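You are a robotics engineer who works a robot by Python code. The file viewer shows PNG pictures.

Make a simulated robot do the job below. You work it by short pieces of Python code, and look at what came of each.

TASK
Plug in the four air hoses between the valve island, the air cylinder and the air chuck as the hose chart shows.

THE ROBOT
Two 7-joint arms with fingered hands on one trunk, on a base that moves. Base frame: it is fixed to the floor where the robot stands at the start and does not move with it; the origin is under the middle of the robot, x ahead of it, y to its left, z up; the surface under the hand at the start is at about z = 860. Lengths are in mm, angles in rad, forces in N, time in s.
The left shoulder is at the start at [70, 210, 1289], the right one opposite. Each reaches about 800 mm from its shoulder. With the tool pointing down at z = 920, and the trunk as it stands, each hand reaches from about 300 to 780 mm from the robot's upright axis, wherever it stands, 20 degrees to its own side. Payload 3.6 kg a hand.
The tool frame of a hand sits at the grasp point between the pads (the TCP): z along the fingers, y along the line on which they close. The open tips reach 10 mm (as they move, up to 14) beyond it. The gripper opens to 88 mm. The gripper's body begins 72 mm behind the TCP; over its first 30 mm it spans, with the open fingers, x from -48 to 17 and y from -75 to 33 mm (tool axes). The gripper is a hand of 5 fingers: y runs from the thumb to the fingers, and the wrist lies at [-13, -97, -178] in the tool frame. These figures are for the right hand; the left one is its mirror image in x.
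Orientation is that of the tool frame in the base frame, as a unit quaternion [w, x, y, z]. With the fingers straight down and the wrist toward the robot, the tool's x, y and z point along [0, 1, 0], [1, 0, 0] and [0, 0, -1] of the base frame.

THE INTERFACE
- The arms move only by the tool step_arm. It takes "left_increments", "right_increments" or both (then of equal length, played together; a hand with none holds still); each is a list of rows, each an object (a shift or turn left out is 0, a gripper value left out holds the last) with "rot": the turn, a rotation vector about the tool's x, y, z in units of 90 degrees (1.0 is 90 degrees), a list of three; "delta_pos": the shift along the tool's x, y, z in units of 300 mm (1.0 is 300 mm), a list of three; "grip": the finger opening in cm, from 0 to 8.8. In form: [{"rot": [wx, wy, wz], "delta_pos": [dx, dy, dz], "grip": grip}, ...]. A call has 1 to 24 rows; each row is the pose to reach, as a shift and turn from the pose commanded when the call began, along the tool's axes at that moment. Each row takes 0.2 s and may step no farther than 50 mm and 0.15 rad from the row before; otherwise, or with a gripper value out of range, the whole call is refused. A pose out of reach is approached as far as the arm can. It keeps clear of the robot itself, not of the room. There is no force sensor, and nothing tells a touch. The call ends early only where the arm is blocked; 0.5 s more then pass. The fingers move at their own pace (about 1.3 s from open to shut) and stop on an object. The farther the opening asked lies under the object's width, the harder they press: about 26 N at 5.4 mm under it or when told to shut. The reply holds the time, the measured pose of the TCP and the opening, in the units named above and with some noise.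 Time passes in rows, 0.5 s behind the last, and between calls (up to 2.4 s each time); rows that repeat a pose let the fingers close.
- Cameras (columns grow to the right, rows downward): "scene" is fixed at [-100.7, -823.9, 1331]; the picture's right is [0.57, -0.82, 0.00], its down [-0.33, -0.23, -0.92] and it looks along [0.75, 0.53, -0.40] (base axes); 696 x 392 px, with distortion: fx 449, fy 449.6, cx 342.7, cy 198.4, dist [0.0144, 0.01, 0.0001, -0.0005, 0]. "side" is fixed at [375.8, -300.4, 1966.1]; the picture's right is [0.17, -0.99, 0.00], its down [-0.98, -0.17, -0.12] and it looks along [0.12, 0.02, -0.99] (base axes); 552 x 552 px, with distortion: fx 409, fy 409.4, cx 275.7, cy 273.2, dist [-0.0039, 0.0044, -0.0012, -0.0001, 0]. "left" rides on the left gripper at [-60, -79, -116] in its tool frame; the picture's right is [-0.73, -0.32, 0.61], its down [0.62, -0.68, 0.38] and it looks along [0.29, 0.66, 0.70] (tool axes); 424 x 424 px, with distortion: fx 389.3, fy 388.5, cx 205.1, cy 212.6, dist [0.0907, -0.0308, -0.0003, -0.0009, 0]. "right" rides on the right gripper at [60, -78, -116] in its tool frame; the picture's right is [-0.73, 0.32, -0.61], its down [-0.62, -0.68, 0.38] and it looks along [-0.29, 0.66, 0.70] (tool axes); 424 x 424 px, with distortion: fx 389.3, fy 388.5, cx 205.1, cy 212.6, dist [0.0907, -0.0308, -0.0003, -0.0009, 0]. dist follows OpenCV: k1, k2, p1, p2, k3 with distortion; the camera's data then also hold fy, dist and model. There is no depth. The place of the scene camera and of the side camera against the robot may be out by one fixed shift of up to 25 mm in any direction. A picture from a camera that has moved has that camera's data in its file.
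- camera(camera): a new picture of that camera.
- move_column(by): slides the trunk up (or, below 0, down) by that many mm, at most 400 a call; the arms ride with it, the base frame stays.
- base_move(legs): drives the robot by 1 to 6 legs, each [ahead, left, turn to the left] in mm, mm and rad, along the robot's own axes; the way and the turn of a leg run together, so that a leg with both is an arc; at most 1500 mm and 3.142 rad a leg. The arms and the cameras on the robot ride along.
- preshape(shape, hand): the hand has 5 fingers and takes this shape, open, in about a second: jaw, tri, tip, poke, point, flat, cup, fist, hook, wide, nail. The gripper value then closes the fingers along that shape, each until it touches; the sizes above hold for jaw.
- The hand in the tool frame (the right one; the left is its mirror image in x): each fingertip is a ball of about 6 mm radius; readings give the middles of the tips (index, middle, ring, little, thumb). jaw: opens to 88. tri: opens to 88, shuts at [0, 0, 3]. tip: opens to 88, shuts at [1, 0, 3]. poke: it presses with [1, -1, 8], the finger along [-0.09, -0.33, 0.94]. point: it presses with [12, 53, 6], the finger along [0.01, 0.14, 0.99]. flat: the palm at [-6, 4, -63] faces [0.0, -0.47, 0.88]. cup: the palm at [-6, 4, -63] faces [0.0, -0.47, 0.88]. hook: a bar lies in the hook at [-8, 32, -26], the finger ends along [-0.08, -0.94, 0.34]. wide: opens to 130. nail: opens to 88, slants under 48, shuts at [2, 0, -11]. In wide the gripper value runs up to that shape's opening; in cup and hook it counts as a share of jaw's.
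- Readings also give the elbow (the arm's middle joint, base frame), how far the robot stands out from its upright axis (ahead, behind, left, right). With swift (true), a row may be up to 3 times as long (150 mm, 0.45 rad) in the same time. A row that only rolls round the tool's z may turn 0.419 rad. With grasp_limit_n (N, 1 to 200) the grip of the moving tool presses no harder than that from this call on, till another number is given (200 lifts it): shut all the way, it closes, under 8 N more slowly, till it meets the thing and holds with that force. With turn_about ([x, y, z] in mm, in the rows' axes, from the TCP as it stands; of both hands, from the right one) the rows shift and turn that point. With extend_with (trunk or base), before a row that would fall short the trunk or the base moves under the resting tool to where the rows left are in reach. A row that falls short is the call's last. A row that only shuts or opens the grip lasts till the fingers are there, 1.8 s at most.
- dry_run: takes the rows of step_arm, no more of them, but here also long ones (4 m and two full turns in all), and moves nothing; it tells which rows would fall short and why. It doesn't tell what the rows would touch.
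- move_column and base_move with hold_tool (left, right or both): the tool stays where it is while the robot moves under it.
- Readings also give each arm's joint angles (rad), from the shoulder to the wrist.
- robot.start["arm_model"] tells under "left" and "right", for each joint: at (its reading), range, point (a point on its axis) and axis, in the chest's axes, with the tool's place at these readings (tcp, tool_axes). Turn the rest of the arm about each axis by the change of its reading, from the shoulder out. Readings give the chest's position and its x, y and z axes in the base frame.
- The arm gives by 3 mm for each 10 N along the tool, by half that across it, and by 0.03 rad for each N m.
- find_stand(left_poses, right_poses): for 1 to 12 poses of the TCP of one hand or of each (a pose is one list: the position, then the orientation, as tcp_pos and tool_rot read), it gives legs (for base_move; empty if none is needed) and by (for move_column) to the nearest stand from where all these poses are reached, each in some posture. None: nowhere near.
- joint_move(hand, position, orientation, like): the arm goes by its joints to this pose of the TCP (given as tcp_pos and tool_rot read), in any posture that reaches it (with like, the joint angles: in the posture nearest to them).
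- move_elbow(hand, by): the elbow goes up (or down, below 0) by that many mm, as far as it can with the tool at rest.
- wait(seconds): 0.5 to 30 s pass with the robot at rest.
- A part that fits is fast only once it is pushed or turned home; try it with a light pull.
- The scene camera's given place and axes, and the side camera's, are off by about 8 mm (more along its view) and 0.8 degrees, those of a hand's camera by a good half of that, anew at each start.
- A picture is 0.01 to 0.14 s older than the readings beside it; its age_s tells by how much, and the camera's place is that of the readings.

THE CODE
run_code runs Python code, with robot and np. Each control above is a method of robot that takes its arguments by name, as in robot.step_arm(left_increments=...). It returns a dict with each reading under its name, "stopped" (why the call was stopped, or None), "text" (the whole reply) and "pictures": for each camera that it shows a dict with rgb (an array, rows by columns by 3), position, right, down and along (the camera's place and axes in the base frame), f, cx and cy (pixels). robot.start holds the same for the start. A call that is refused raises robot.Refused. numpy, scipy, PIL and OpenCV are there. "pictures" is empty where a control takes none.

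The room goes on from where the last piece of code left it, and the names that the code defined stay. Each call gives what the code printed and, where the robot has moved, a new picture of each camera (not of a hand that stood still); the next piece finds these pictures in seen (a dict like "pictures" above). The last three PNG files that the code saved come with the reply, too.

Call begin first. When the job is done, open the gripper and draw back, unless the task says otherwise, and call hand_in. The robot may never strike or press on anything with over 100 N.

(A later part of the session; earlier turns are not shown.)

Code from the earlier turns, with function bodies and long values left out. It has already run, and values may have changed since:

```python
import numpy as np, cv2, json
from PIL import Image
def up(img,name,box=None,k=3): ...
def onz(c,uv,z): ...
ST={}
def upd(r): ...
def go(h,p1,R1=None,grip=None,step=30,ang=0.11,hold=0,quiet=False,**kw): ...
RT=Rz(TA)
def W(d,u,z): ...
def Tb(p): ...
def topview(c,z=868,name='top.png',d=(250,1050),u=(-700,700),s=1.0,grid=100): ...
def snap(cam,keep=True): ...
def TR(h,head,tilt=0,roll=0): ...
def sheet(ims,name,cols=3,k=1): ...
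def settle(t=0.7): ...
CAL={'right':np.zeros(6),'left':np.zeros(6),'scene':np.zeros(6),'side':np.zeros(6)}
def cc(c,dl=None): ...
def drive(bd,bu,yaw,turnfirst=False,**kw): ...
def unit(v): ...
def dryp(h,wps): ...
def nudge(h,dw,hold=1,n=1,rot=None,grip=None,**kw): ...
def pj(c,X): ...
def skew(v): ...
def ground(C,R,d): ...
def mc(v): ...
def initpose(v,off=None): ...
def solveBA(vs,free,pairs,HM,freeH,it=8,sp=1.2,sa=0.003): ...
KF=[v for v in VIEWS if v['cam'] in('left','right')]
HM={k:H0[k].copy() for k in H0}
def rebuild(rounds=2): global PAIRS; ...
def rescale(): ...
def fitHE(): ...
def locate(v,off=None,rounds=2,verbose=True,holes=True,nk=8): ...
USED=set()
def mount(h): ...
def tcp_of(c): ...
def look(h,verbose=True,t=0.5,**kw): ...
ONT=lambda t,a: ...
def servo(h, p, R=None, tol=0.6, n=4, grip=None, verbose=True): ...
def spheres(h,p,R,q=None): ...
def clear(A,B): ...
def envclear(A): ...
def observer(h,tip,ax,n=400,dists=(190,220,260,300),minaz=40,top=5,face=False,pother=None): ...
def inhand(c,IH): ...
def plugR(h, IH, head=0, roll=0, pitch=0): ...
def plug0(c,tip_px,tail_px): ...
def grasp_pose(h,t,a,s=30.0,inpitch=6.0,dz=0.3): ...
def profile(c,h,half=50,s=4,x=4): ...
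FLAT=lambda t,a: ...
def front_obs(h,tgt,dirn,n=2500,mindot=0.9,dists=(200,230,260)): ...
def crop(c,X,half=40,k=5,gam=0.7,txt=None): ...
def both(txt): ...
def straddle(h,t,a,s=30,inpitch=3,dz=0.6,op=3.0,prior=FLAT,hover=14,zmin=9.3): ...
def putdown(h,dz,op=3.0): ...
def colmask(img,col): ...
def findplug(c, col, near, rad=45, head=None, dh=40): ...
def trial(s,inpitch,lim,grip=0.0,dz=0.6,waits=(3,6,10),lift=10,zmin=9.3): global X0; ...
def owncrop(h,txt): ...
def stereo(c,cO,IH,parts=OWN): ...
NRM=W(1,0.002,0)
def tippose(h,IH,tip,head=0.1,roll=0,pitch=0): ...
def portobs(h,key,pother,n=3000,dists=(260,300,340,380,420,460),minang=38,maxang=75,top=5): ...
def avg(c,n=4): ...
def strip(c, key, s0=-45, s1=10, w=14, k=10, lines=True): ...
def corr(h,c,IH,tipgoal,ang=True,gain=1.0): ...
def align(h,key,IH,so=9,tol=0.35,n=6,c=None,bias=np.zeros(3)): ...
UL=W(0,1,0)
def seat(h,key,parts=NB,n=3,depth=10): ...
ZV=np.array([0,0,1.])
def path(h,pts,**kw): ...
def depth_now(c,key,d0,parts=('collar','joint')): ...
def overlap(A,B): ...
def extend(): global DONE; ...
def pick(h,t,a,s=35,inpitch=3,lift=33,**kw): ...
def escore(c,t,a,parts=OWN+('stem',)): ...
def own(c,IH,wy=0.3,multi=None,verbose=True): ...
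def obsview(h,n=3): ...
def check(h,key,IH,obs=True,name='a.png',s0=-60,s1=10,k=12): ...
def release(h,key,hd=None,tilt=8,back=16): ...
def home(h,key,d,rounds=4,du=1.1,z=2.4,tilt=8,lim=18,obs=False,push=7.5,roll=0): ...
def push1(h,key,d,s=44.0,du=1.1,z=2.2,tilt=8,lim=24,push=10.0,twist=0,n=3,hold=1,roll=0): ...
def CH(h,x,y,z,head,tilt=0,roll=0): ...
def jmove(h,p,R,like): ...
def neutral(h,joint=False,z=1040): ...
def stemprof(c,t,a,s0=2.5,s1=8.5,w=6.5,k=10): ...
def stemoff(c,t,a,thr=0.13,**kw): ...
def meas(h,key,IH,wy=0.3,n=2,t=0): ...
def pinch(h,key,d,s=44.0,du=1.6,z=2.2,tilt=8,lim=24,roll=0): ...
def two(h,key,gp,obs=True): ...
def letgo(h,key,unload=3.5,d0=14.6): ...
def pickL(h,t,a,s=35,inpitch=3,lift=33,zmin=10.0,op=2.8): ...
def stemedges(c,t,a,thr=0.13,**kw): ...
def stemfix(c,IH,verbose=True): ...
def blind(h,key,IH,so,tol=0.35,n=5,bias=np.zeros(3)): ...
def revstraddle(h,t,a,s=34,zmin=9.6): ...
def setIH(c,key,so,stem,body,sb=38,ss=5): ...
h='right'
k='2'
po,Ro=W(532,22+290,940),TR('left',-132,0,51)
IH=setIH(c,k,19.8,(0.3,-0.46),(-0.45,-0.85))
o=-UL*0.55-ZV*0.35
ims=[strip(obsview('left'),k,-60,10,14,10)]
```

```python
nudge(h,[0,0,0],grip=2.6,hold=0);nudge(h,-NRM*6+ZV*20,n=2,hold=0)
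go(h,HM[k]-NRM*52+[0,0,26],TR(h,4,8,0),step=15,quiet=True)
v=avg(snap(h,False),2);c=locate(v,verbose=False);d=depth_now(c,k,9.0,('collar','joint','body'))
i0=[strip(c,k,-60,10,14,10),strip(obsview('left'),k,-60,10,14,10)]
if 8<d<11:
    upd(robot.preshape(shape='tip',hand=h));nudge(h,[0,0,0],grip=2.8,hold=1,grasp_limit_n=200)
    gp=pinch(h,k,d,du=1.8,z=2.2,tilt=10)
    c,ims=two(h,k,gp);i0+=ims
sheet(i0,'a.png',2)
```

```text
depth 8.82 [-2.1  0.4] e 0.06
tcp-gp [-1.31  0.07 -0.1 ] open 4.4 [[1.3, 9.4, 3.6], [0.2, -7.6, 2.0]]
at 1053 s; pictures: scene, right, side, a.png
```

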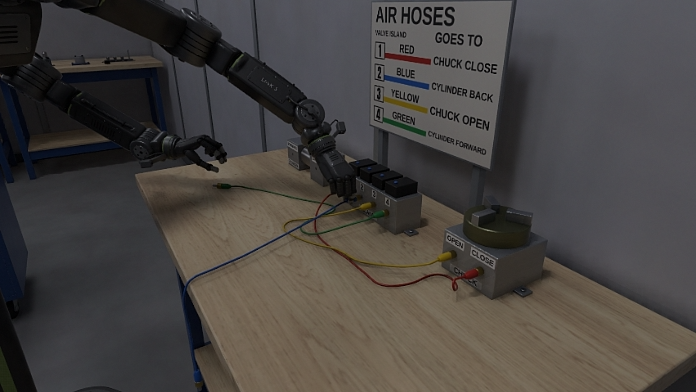

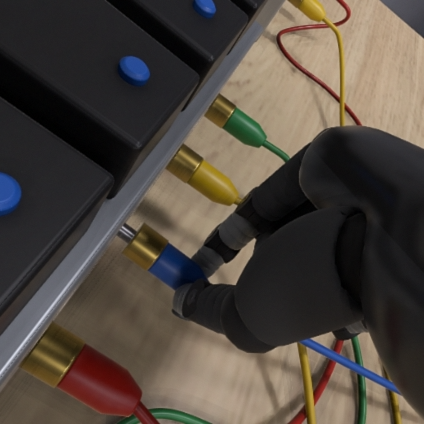

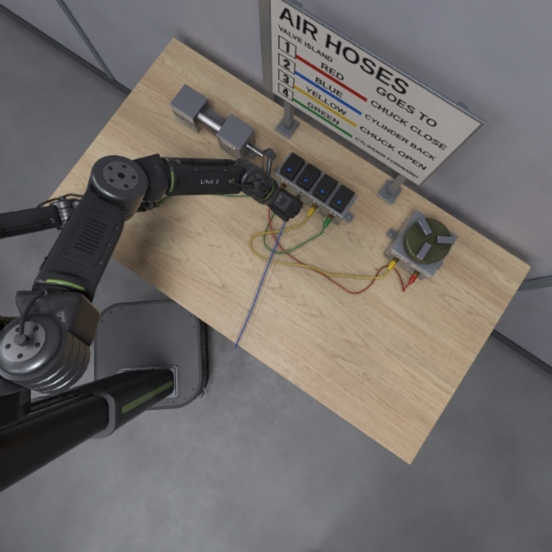

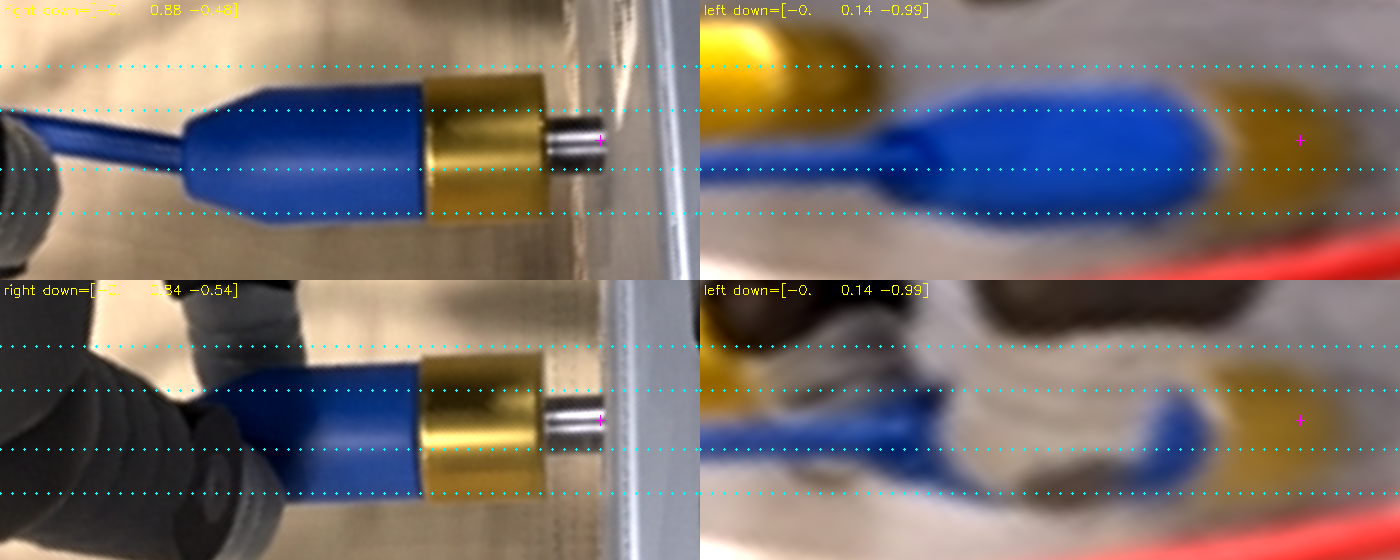

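```python
nudge(h,ZV*1.5-UL*0.7+NRM*1,n=1,hold=1);c,ims=two(h,k,gp)
nudge(h,NRM*4+UL*0.3,n=2,hold=1);c,i2=two(h,k,gp);sheet(ims+i2,'a.png',2)
```

```text
tcp-gp [-0.94 -0.94  1.42] open 4.4 [[1.3, 9.4, 3.6], [0.2, -7.6, 2.0]]
tcp-gp [ 0.44 -1.59  0.81] open 4.4 [[0.5, 10.7, 3.9], [-1.0, -7.4, 2.7]]
at 1055 s; pictures: scene, side, a.png
```

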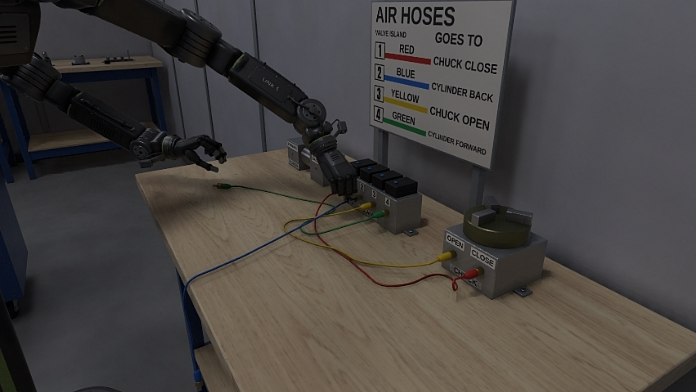

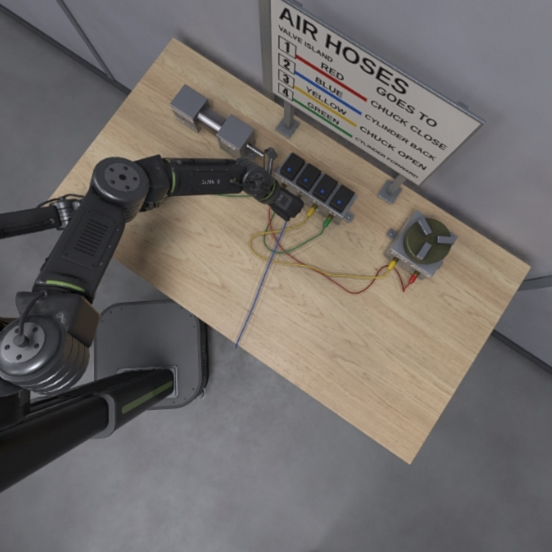

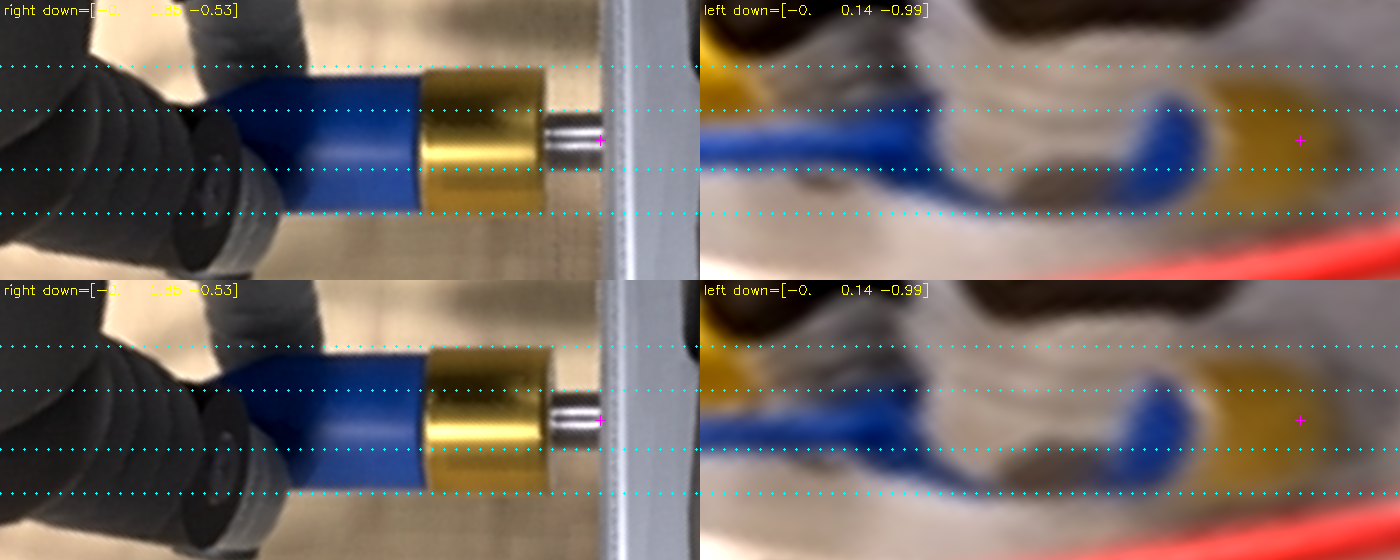

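```python
nudge(h,ZV*0.7+UL*0.8+NRM*4,n=2,hold=1);c,ims=two(h,k,gp)
nudge(h,NRM*3+UL*0.3,n=2,hold=1);c,i2=two(h,k,gp);sheet(ims+i2,'a.png',2)
```

```text
tcp-gp [ 4.99 -1.88  1.57] open 4.2 [[0.5, 10.7, 3.9], [-1.0, -7.4, 2.7]]
tcp-gp [ 6.01 -1.61  2.09] open 4.2 [[0.5, 10.7, 3.9], [-1.0, -7.4, 2.7]]
at 1058 s; pictures: scene, right, side, a.png
```

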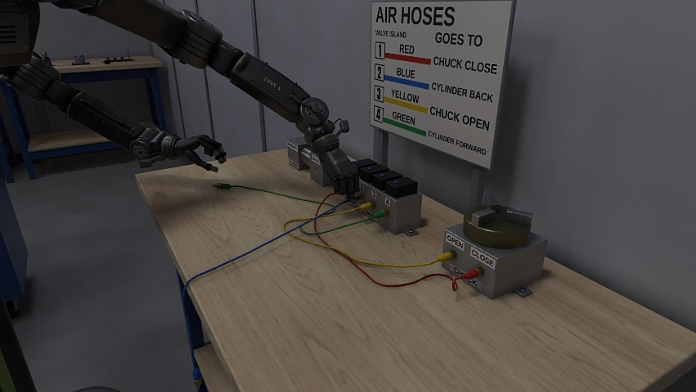

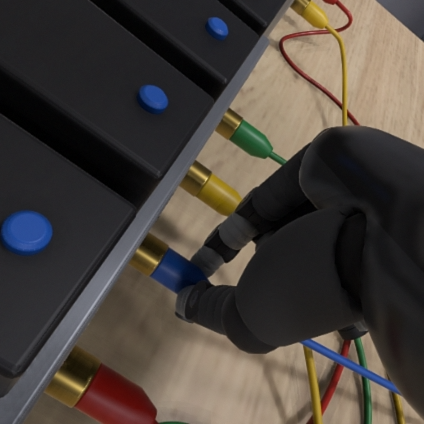

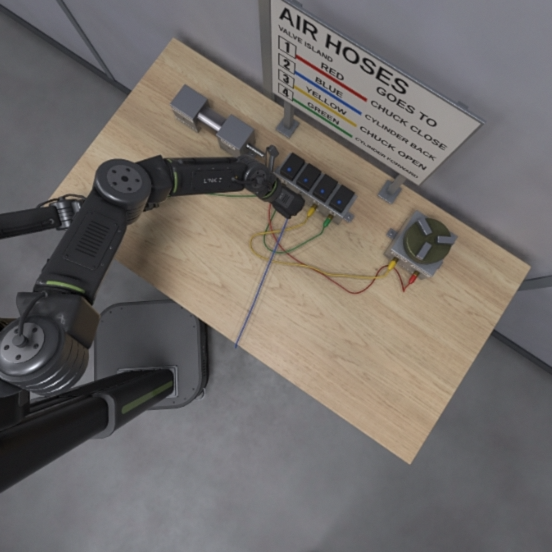

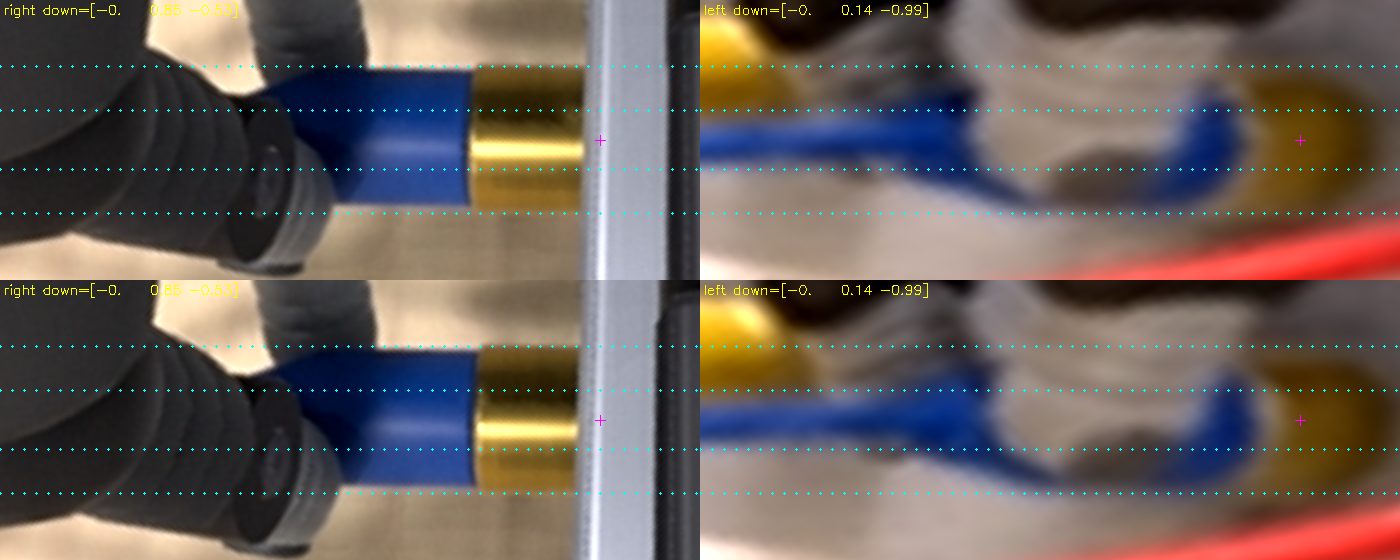

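```python
d,im=letgo(h,k,5.0)
nudge(h,-NRM*20+ZV*50,n=3,hold=0)
go('left',W(450,450,1000),Ro,quiet=True);neutral('left',z=1070)
wp=[(W(520,20,1000),TR(h,50,0)),(W(380,10,960),TR(h,90,0))]
print(dryp(h,wp));
sv=snap('side',False); tv=topview(sv,z=865,name=None,d=(250,850),u=(-400,500),s=1.2)
sheet([im],'a.png',1);Image.fromarray(tv).save('t3.png')
sc=snap('scene',False);up(np.clip(sc['rgb'].astype(float)*2.0,0,255).astype(np.uint8),'b.png',(120,230,320,392),5)
```

```text
depth 14.66 [-0.4 -0.2] e 0.09
left at [594.  222.8 997.4] err [-2.09 -0.07 -2.6 ] [-0.34 -0.05  0.15] open 18.5 q [ 0.93  0.49 -1.8   1.45  0.59  0.55  0.34]
every row is in reach
left at [ 534.6  574.2 1074.9] err [1.44 2.17 4.9 ] [ 0.22  0.32 -0.32] open 18.5 q [-0.26  0.28  0.11  2.34  0.12 -1.01  0.22]
right hand would fall short: row 18, 19, 20, 21, 22, 23, 24 (row 18: joint 6 at its end (1 is at the shoulder); short by 8.0 mm and 0.035 rad; another posture of the arm reaches the last pose; with extend_with the robot looks for a place from which the rows are in reach)
at 1068 s; pictures: scene, right, left, side, a.png, t3.png, b.png
```

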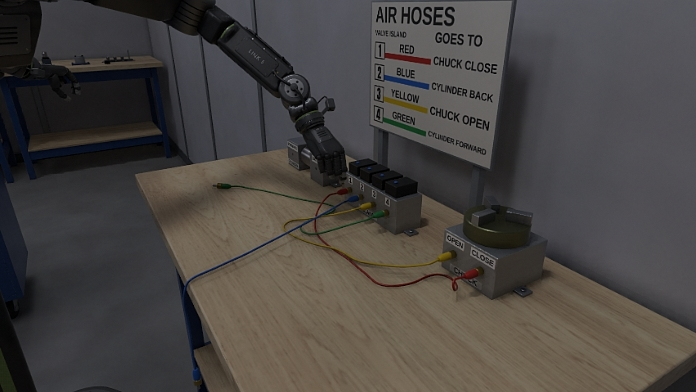

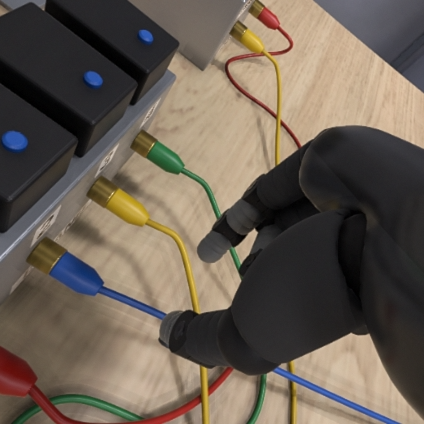

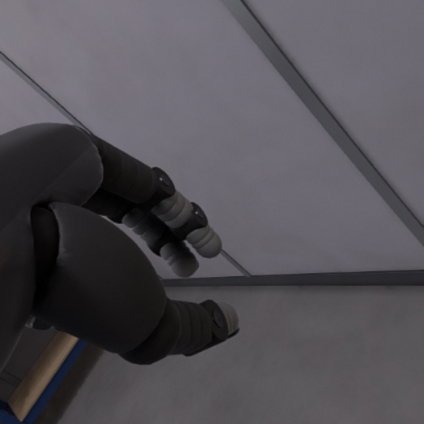

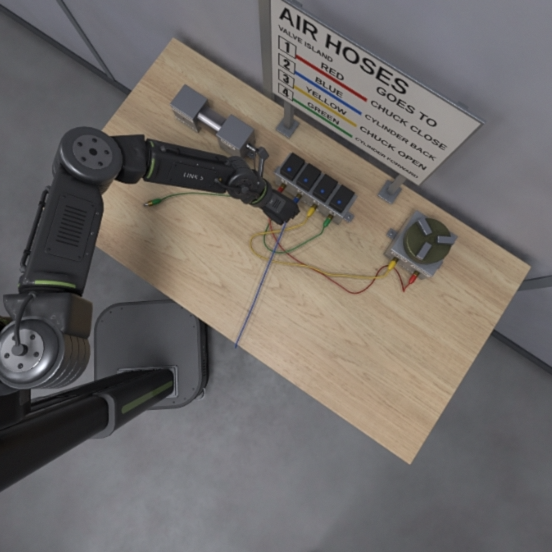

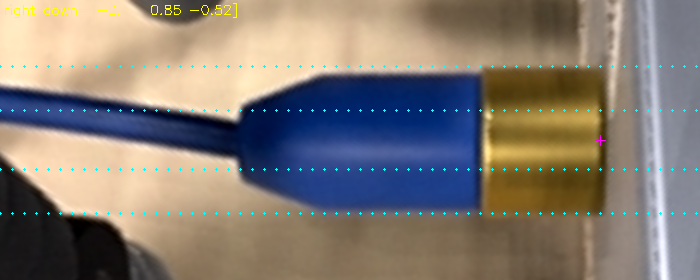

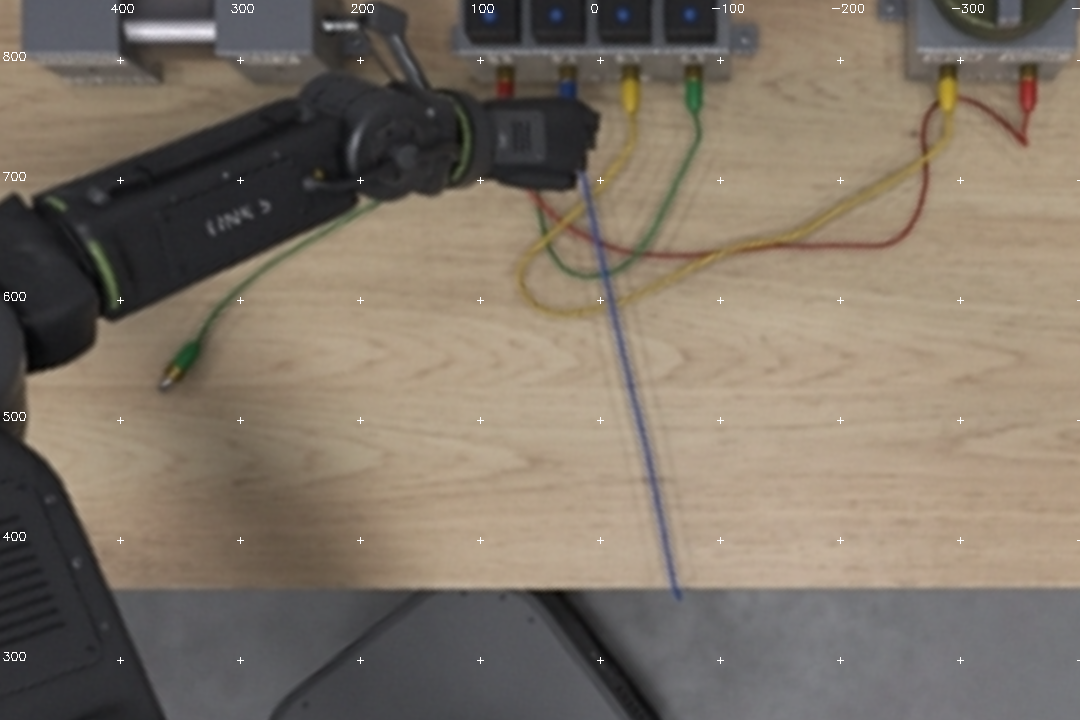

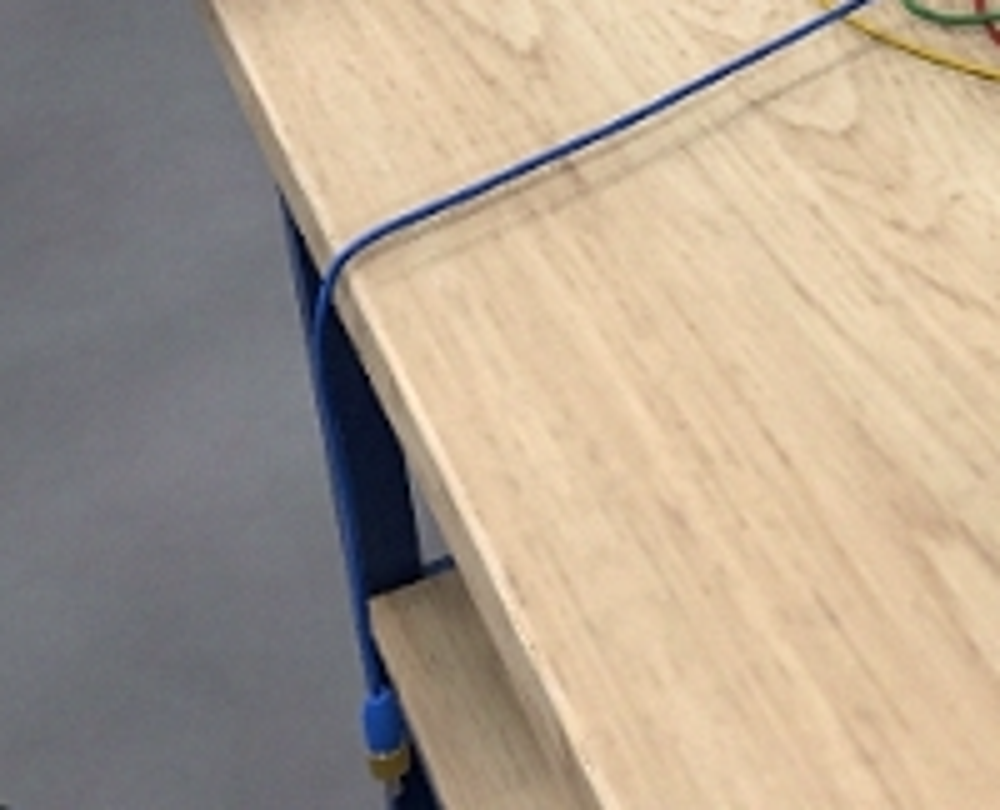

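```python
print(ST['right_joint angles'],ST['chest position'])
c_=cc(sc) if 'scene' in CAL else sc
r=unit(onz(c_,(196,369),600)-c_['position']);C_=c_['position'];s_=(352-Tb(C_)[0])/Tb(r)[0];print('tail',Tb(C_+r*s_))
for hd,roll in [(13,0),(30,0),(30,-20),(30,20)]:
    wp=[(W(520,-20,960),TR(h,hd,0)),(W(392,-58,900),TR(h,hd,0)),(W(392,-58,868),TR(h,hd,0)),(W(500,0,1100),TR(h,hd,0,roll)),(W(560,150,1175),TR(h,hd+20,0,roll)),(W(460,-90,890),TR(h,hd,0))]
    print(hd,roll,dryp(h,wp))
```

```text
[1.428, 0.033, 2.201, 1.464, -2.129, -0.389, 1.223] [157.6, 203.1, 1371.2]
tail [352.   -13.19 630.71]
13 0 right hand would fall short: row 20, 21, 22, 23, 24 (row 20: the arm would meet the robot's body; short by 35.0 mm and 0.07 rad; another posture of the arm reaches the last pose; with extend_with the robot looks for a place from which the rows are in reach)
30 0 right hand would fall short: row 15, 16, 17, 18, 19, 20, 21, 22 (row 15: joint 4 at its end (1 is at the shoulder); short by 17.0 mm and 0.0 rad; another posture of the arm reaches the last pose; with extend_with the robot looks for a place from which the rows are in reach)
30 -20 right hand would fall short: row 15, 16, 17, 18, 19, 20, 21, 22 (row 15: joint 3, 4 at its end (1 is at the shoulder); short by 12.0 mm and 0.017 rad; another posture of the arm reaches the last pose; with extend_with the robot looks for a place from which the rows are in reach)
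30 20 right hand would fall short: row 24 (row 24: joint 5 at its end (1 is at the shoulder); short by 37.0 mm and 0.052 rad; another posture of the arm reaches the last pose; with extend_with the robot looks for a place from which the rows are in reach)
at 1068 s; pictures: scene, side
```

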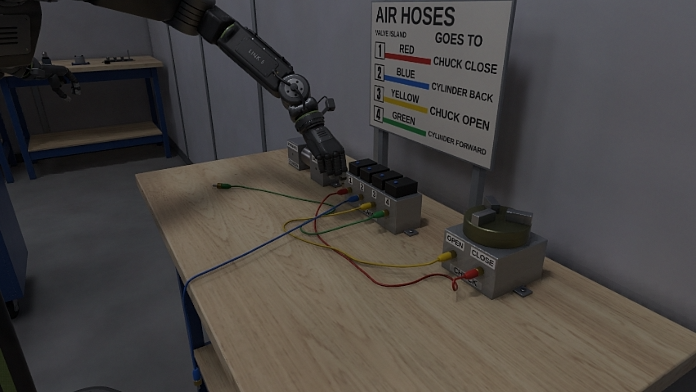

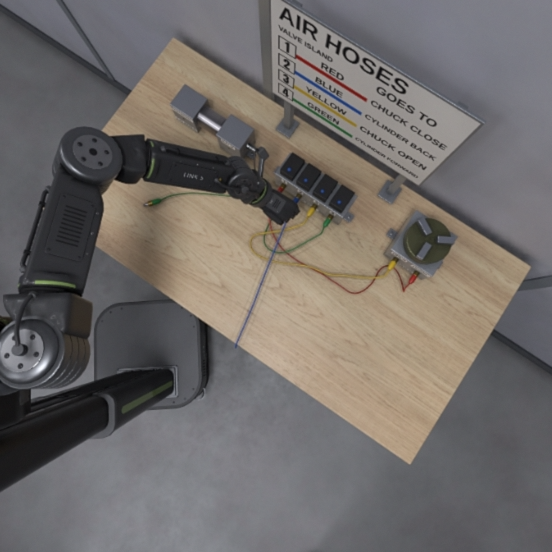

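```python
p_,R_=W(580,-20,1030),TR(h,35,0);print(dryp(h,[(p_,R_)]));go(h,p_,R_)
upd(robot.preshape(shape='tri',hand=h));nudge(h,[0,0,0],grip=2.6,hold=0,grasp_limit_n=200)
drive(62,490,40)
print(ST['right_joint angles'],Tb(ST['right_elbow']))
for hd,roll in [(13,0),(13,-20),(13,20)]:
    wp=[(W(480,-20,960),TR(h,hd,0)),(W(392,-58,900),TR(h,hd,0)),(W(392,-58,868),TR(h,hd,0)),(W(500,0,1080),TR(h,hd,0,roll)),(W(560,120,1150),TR(h,hd,0,roll)),(W(460,-80,890),TR(h,hd,0))]
    print(hd,roll,dryp(h,wp))
```

```text
every row is in reach
right at [ 517.5 -260.9 1028.5] err [-1.98 -2.18 -1.5 ] [-0.23 -0.02 -0.06] open 25.4 q [ 2.1   0.5   2.49  2.19 -2.8   0.56  0.63]
base [ 63.3  490.73  40.14] L [ 236.65  994.37 1074.6 ] R [ 595.33  237.46 1029.8 ]
[2.105, 0.494, 2.491, 2.196, -2.8, 0.557, 0.627] [ 536.7   403.49 1481.6 ]
13 0 right hand would fall short: row 5, 6, 7, 8, 9, 10, 11, 12, 13, 14, 15, 24 (row 5: joint 1, 5 at its end (1 is at the shoulder); short by 31.0 mm and 0.017 rad; another posture of the arm reaches the last pose; with extend_with the robot looks for a place from which the rows are in reach)
13 -20 right hand would fall short: row 5, 6, 7, 8, 9, 10, 11, 12, 13, 14, 24 (row 5: joint 1, 5 at its end (1 is at the shoulder); short by 31.0 mm and 0.017 rad; another posture of the arm reaches the last pose; with extend_with the robot looks for a place from which the rows are in reach)
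13 20 right hand would fall short: row 5, 6, 7, 8, 9, 10, 11, 12, 13, 14, 15, 16, 23, 24 (row 5: joint 1, 5 at its end (1 is at the shoulder); short by 31.0 mm and 0.017 rad; another posture of the arm reaches the last pose; with extend_with the robot looks for a place from which the rows are in reach)
at 1076 s; pictures: scene, right, left, side
```

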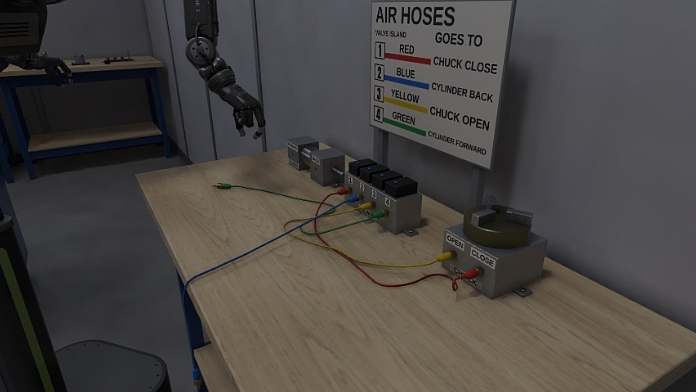

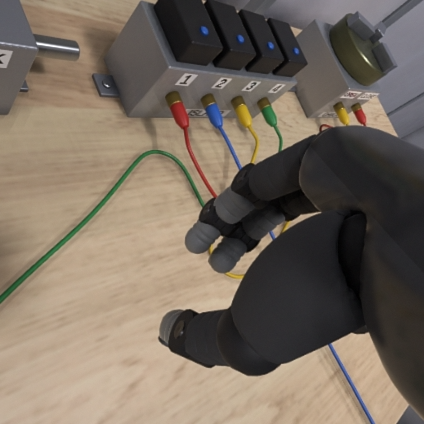

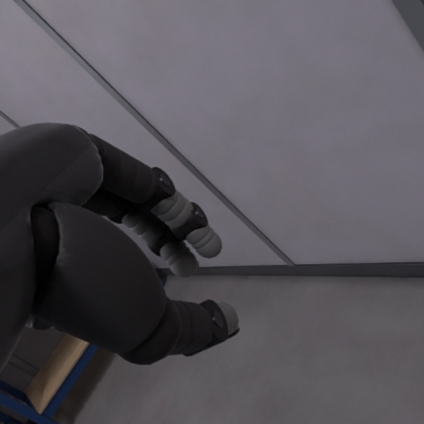

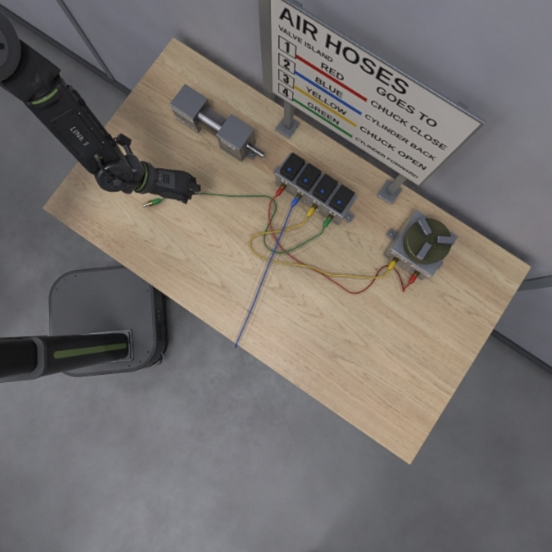

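```python
for i in range(2):
    upd(robot.move_elbow(hand=h,by=-170));print(ST['right_joint angles'],Tb(ST['right_elbow']))
for hd,roll in [(13,0),(13,-20),(13,20)]:
    wp=[(W(480,-20,960),TR(h,hd,0)),(W(392,-58,900),TR(h,hd,0)),(W(392,-58,868),TR(h,hd,0)),(W(500,0,1080),TR(h,hd,0,roll)),(W(560,120,1150),TR(h,hd,0,roll)),(W(460,-80,890),TR(h,hd,0))]
    print(hd,roll,dryp(h,wp))
```

```text
[2.916, 1.168, 2.349, 2.194, -2.433, 1.052, -0.436] [ 472.18  179.25 1464.  ]
[2.915, 1.168, 2.349, 2.194, -2.435, 1.052, -0.435] [ 472.18  179.25 1464.  ]
13 0 right hand would fall short: row 5, 6, 7, 8, 9, 10, 11, 12, 13, 14, 15, 24 (row 5: joint 1, 5 at its end (1 is at the shoulder); short by 31.0 mm and 0.017 rad; another posture of the arm reaches the last pose; with extend_with the robot looks for a place from which the rows are in reach)
13 -20 right hand would fall short: row 5, 6, 7, 8, 9, 10, 11, 12, 13, 14, 24 (row 5: joint 1, 5 at its end (1 is at the shoulder); short by 31.0 mm and 0.017 rad; another posture of the arm reaches the last pose; with extend_with the robot looks for a place from which the rows are in reach)
13 20 right hand would fall short: row 5, 6, 7, 8, 9, 10, 11, 12, 13, 14, 15, 16, 23, 24 (row 5: joint 1, 5 at its end (1 is at the shoulder); short by 31.0 mm and 0.017 rad; another posture of the arm reaches the last pose; with extend_with the robot looks for a place from which the rows are in reach)
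at 1078 s; pictures: scene, left, side
```

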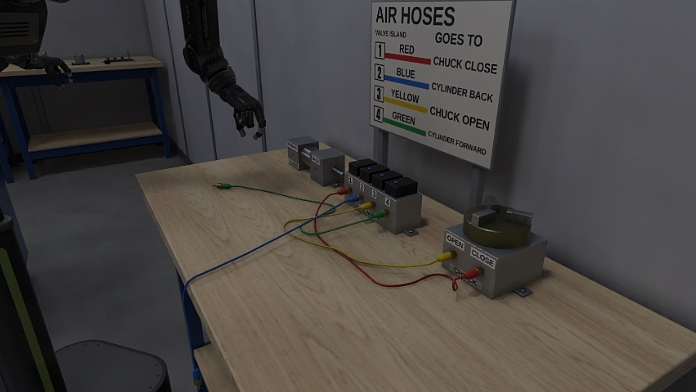

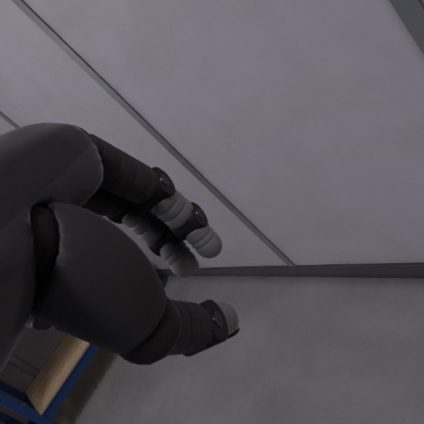

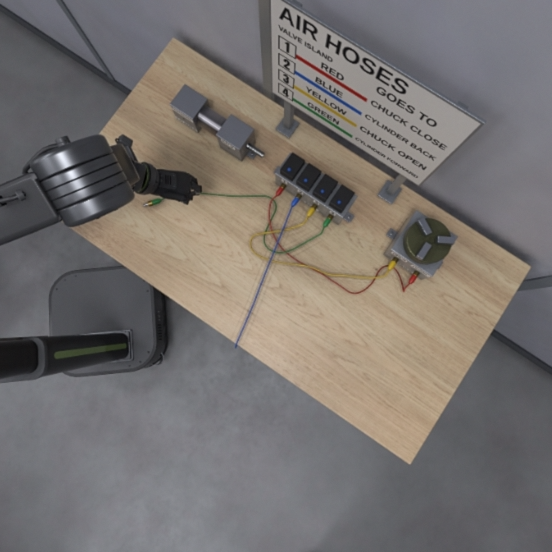

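```python
try:
    jmove(h,W(500,130,1060),TR(h,45,0),[-0.4,0.3,0.7,2.0,0.0,-1.1,0.4])
except robot.Refused as e:
    print('refused',e)
print(Tb(ST['right_elbow']),ST['chest position'])
for hd,roll in [(13,0),(13,-20),(13,20)]:
    wp=[(W(480,-20,960),TR(h,hd,0)),(W(392,-58,900),TR(h,hd,0)),(W(392,-58,868),TR(h,hd,0)),(W(500,0,1080),TR(h,hd,0,roll)),(W(560,120,1150),TR(h,hd,0,roll)),(W(460,-80,890),TR(h,hd,0))]
    print(hd,roll,dryp(h,wp))
```

```text
like [-1.11  0.31  1.06  2.35  0.44 -1.36  1.14] True
right [ 500.    130.27 1060.  ] [-1.093, 0.302, 1.07, 2.356, 0.442, -1.368, 1.119]
[ 135.26  127.14 1229.4 ] [261.1, 419.0, 1370.7]
13 0 right hand would fall short: row 16, 17, 18, 19, 20, 21, 22 (row 16: joint 1, 6 at its end (1 is at the shoulder); short by 31.0 mm and 0.0 rad; another posture of the arm reaches the last pose; with extend_with the robot looks for a place from which the rows are in reach)
13 -20 every row is in reach
13 20 right hand would fall short: row 16, 17, 18, 19, 20, 21, 22 (row 16: joint 1, 6 at its end (1 is at the shoulder); short by 47.0 mm and 0.07 rad; another posture of the arm reaches the last pose; with extend_with the robot looks for a place from which the rows are in reach)
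at 1085 s; pictures: scene, right, side
```

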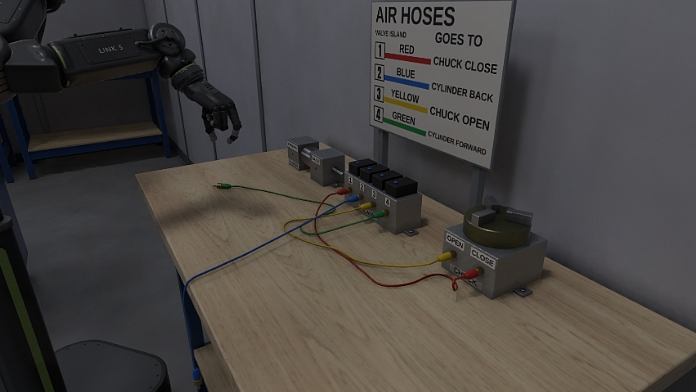

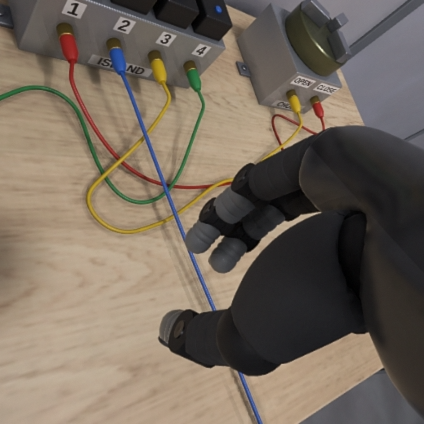

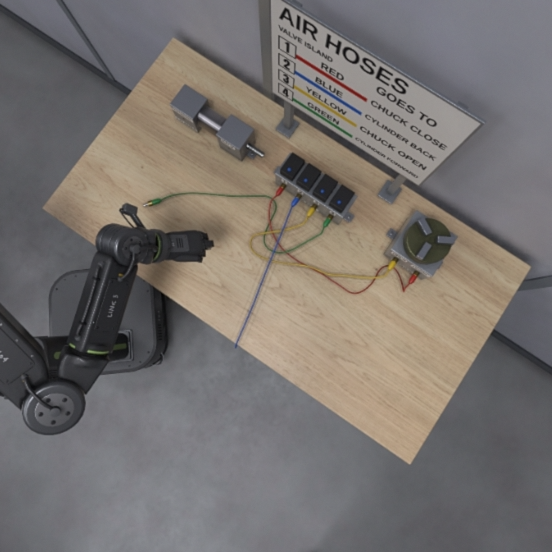

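```python
nv=[]
for p_,hd,rl in [((440,10,960),13,0),((385,-70,935),13,0),((370,-20,915),13,-25)]:
    pp,RR=W(*p_),TR(h,hd,0,rl);r_=dryp(h,[(pp,RR)]);print(r_)
    if r_.startswith('every'):
        go(h,pp,RR,quiet=True);v,c=look(h);KF.append(v);nv.append(v)
print(ST['right_joint angles'],Tb(ST['right_elbow']))
extend();sheet(nv,'a.png',3)
```

```text
every row is in reach
right at [ 402.4 -175.8  959.6] err [-2.13 -2.43 -0.4 ] [-0.11  0.01  0.36] open 25.2 q [-0.95  0.17  1.05  1.93  0.24 -1.26  1.33]
loc n 137 e 0.77 holes [] 0.00 dC [ 0.77  0.59 -1.54] dR [-0.07  0.02 -0.03]
every row is in reach
loc n 122 e 0.46 holes [] 0.00 dC [1.58 0.77 0.59] dR [ 0.03 -0.07 -0.1 ]
every row is in reach
right at [ 329.1 -168.7  916.6] err [0.71 2.94 1.6 ] [-0.07 -0.11  0.36] open 25.2 q [-0.86 -0.12  0.94  1.82 -0.57 -0.92  1.66]
loc n 328 e 0.48 holes [] 0.00 dC [ 0.38  1.15 -2.08] dR [-0.02  0.   -0.09]
[-0.862, -0.12, 0.937, 1.817, -0.565, -0.923, 1.653] [  73.82  240.24 1155.3 ]
10761 0.47 0.057 scale 1.0015 time 6 {'1': [778.1, 72.48, 901.96], '2': [778.17, 22.5, 902.0], '3': [778.24, -27.51, 902.03], '4': [778.47, -77.52, 901.96], 'B': [777.45, 252.3, 901.98], 'C': [778.97, -344.82, 902.03], 'F': [777.34, 402.07, 901.79], 'O': [778.82, -280.78, 902.01]}
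at 1091 s; pictures: scene, right, side, a.png
```

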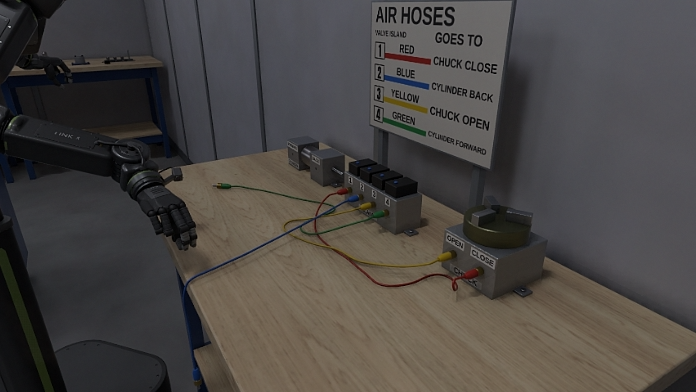

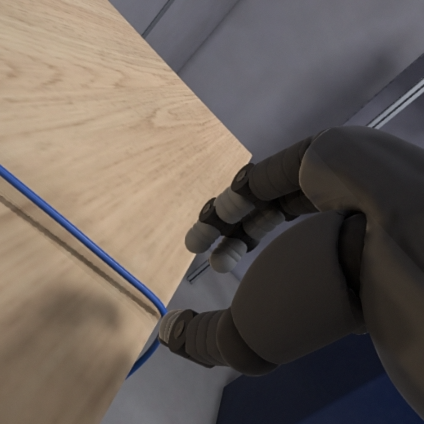

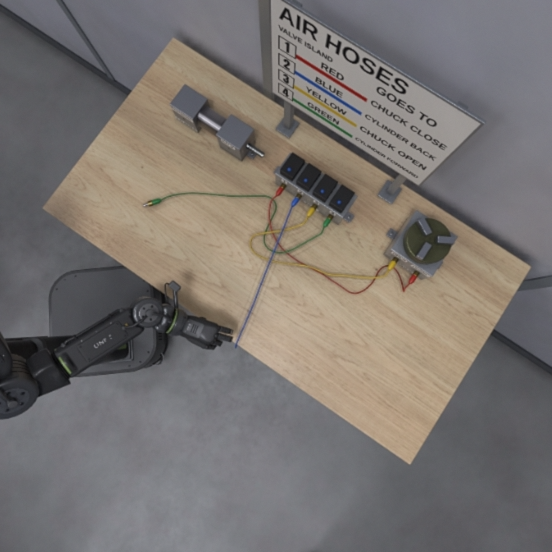

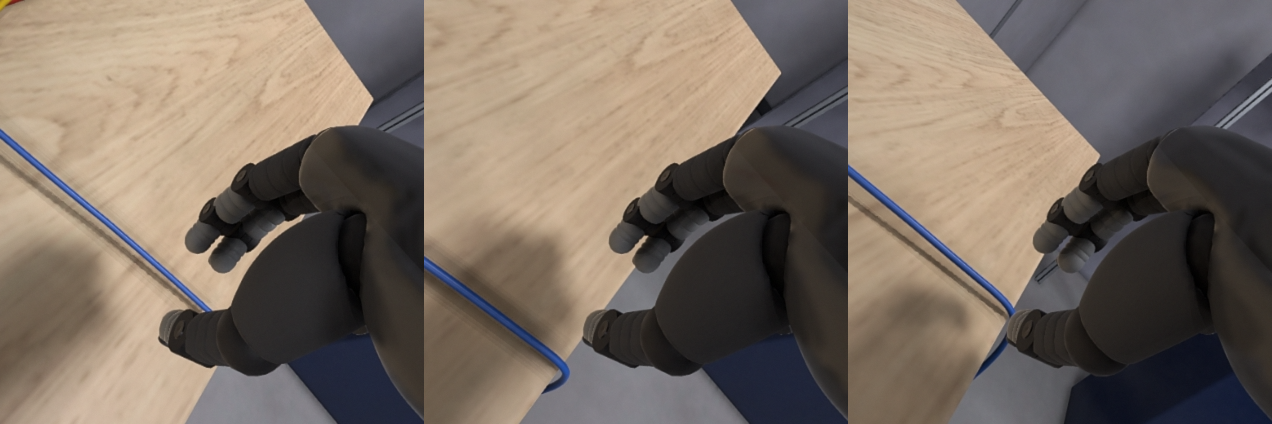

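```python
from scipy.ndimage import distance_transform_edt, map_coordinates, gaussian_filter
cs=[mc(v) for v in nv];DT=[]
for c_ in cs:
    f=c_['rgb'].astype(float);m=(f[...,2]>f[...,0]*1.35+8)&(f[...,2]>70)
    DT.append(gaussian_filter(distance_transform_edt(m)-distance_transform_edt(~m),0.8))
for d_ in(375,385,395,405,415,430):
    U,Z=np.meshgrid(np.arange(-75,-35,0.25),np.arange(860,885,0.25));X=np.stack([np.full(U.shape,d_),U,Z],-1)@RT.T;s=0;n=0
    for c_,D_ in zip(cs,DT):
        uv,_=pj(c_,X);s=s+map_coordinates(D_,[uv[...,1],uv[...,0]],order=1,cval=-5)
    i=np.unravel_index(s.argmax(),s.shape);print(d_,U[i],Z[i],round(s[i],1))
```

```text
375 -57.0 867.75 -13.8
385 -55.0 868.25 -0.4
395 -52.75 869.0 8.5
405 -51.0 869.5 8.8
415 -49.25 870.0 9.1
430 -46.25 871.0 9.6
at 1091 s; pictures: none, as the robot has not moved
```

```python
g=W(386,-54.8,870.6);R=TR(h,10.7,3)
print(dryp(h,[(g+ZV*30,R),(g,R)]))
go(h,g+ZV*35,R,quiet=True)
v,c=servo(h,g+ZV*14,R,tol=1.2,n=3);v,c=servo(h,g,R,tol=0.8,n=2)
ims=[owncrop(h,'open')]
nudge(h,[0,0,0],grip=0.0,hold=4,grasp_limit_n=8);ims.append(owncrop(h,'closed'))
nudge(h,NRM*15+UL*3+ZV*25,n=4,hold=1);ims.append(owncrop(h,'lifted'));sheet(ims,'a.png',3)
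```

```text
every row is in reach
 servo [388.05 -54.91 903.59] err [ -2.05   0.11 -18.99] [0.22 0.07 0.36] 569
 servo [386.8  -55.51 884.92] err [-0.8   0.71 -0.32] [-0.06 -0.33 -0.18] 516
 servo [386.79 -55.55 884.92] err [ -0.79   0.75 -14.32] [-0.04 -0.35 -0.17] 510
 servo [384.86 -56.49 870.28] err [1.14 1.69 0.32] [-0.25  0.32 -0.18] 461
 servo [385.84 -55.36 870.78] err [ 0.16  0.56 -0.18] [0.15 0.07 0.32] 466
open 25.5 [[6.6, 18.4, 3.1], [-7.3, 19.3, 3.1], [-0.3, -19.6, 2.9]]
closed 0.2 [[8.3, 3.7, 3.8], [-7.0, 5.2, 5.6], [0.1, -6.7, 4.2]]
lifted 0.2 [[8.3, 3.7, 3.8], [-6.5, 4.3, 4.9], [-0.1, -5.8, 3.6]]
at 1101 s; pictures: scene, right, side, a.png
```

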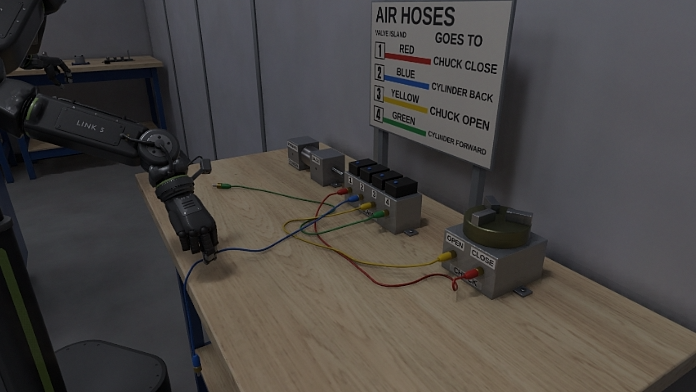

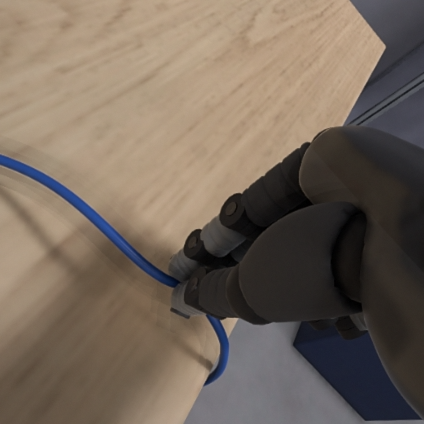

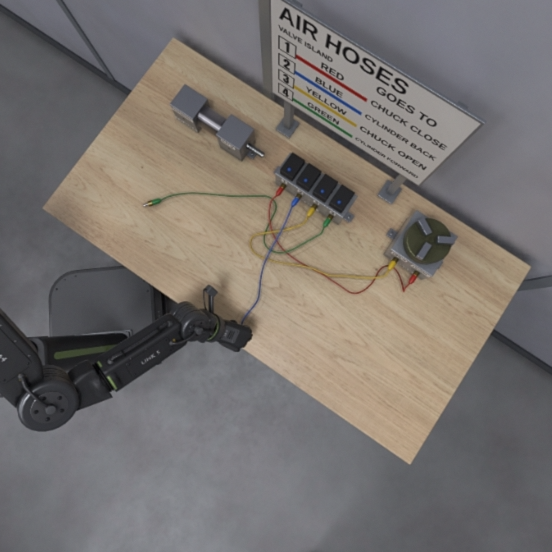

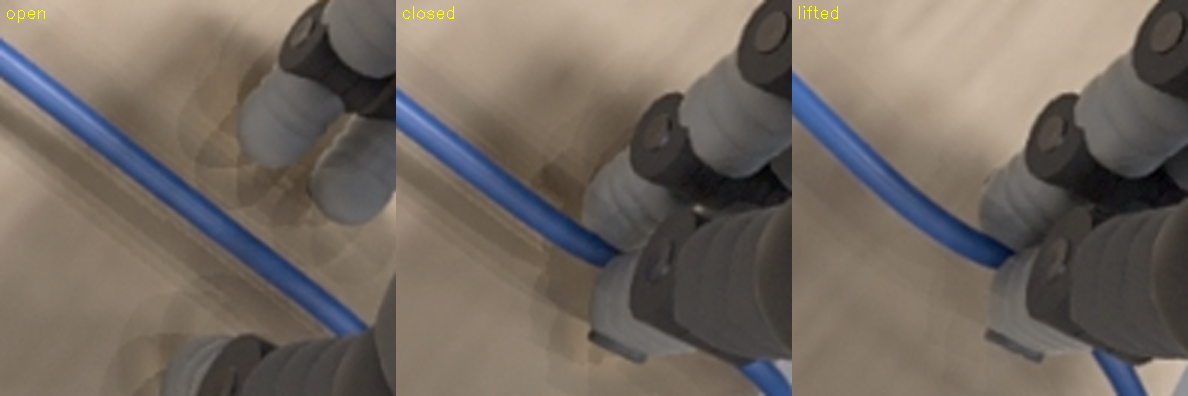

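```python
def scn(box=(120,100,420,392),k=2):
    s=snap('scene',False)['rgb'];x0,y0,x1,y1=box
    return cv2.resize(np.clip(s[y0:y1,x0:x1].astype(float)*1.8,0,255).astype(np.uint8),None,fx=k,fy=k,interpolation=cv2.INTER_CUBIC)
wp=[(W(425,-45,950),TR(h,11,0,-8)),(W(465,-25,1030),TR(h,13,0,-20)),(W(510,20,1105),TR(h,13,0,-25)),(W(555,100,1150),TR(h,13,0,-25)),(W(460,-80,890),TR(h,13,0,0))]
print(dryp(h,wp));ims=[]
for p_,R_ in wp[:2]:
    go(h,p_,R_,step=8,ang=0.05,quiet=True);settle(0.7);ims.append(scn());print(ST['right_joint angles'],ST['right_opening'])
sheet(ims,'a.png',2)
```

```text
every row is in reach
[-1.037, 0.22, 0.984, 1.782, 0.122, -1.108, 1.496] 0.2
[-0.941, 0.192, 1.061, 2.032, -0.113, -1.332, 1.422] 0.2
at 1110 s; pictures: scene, right, side, a.png
```

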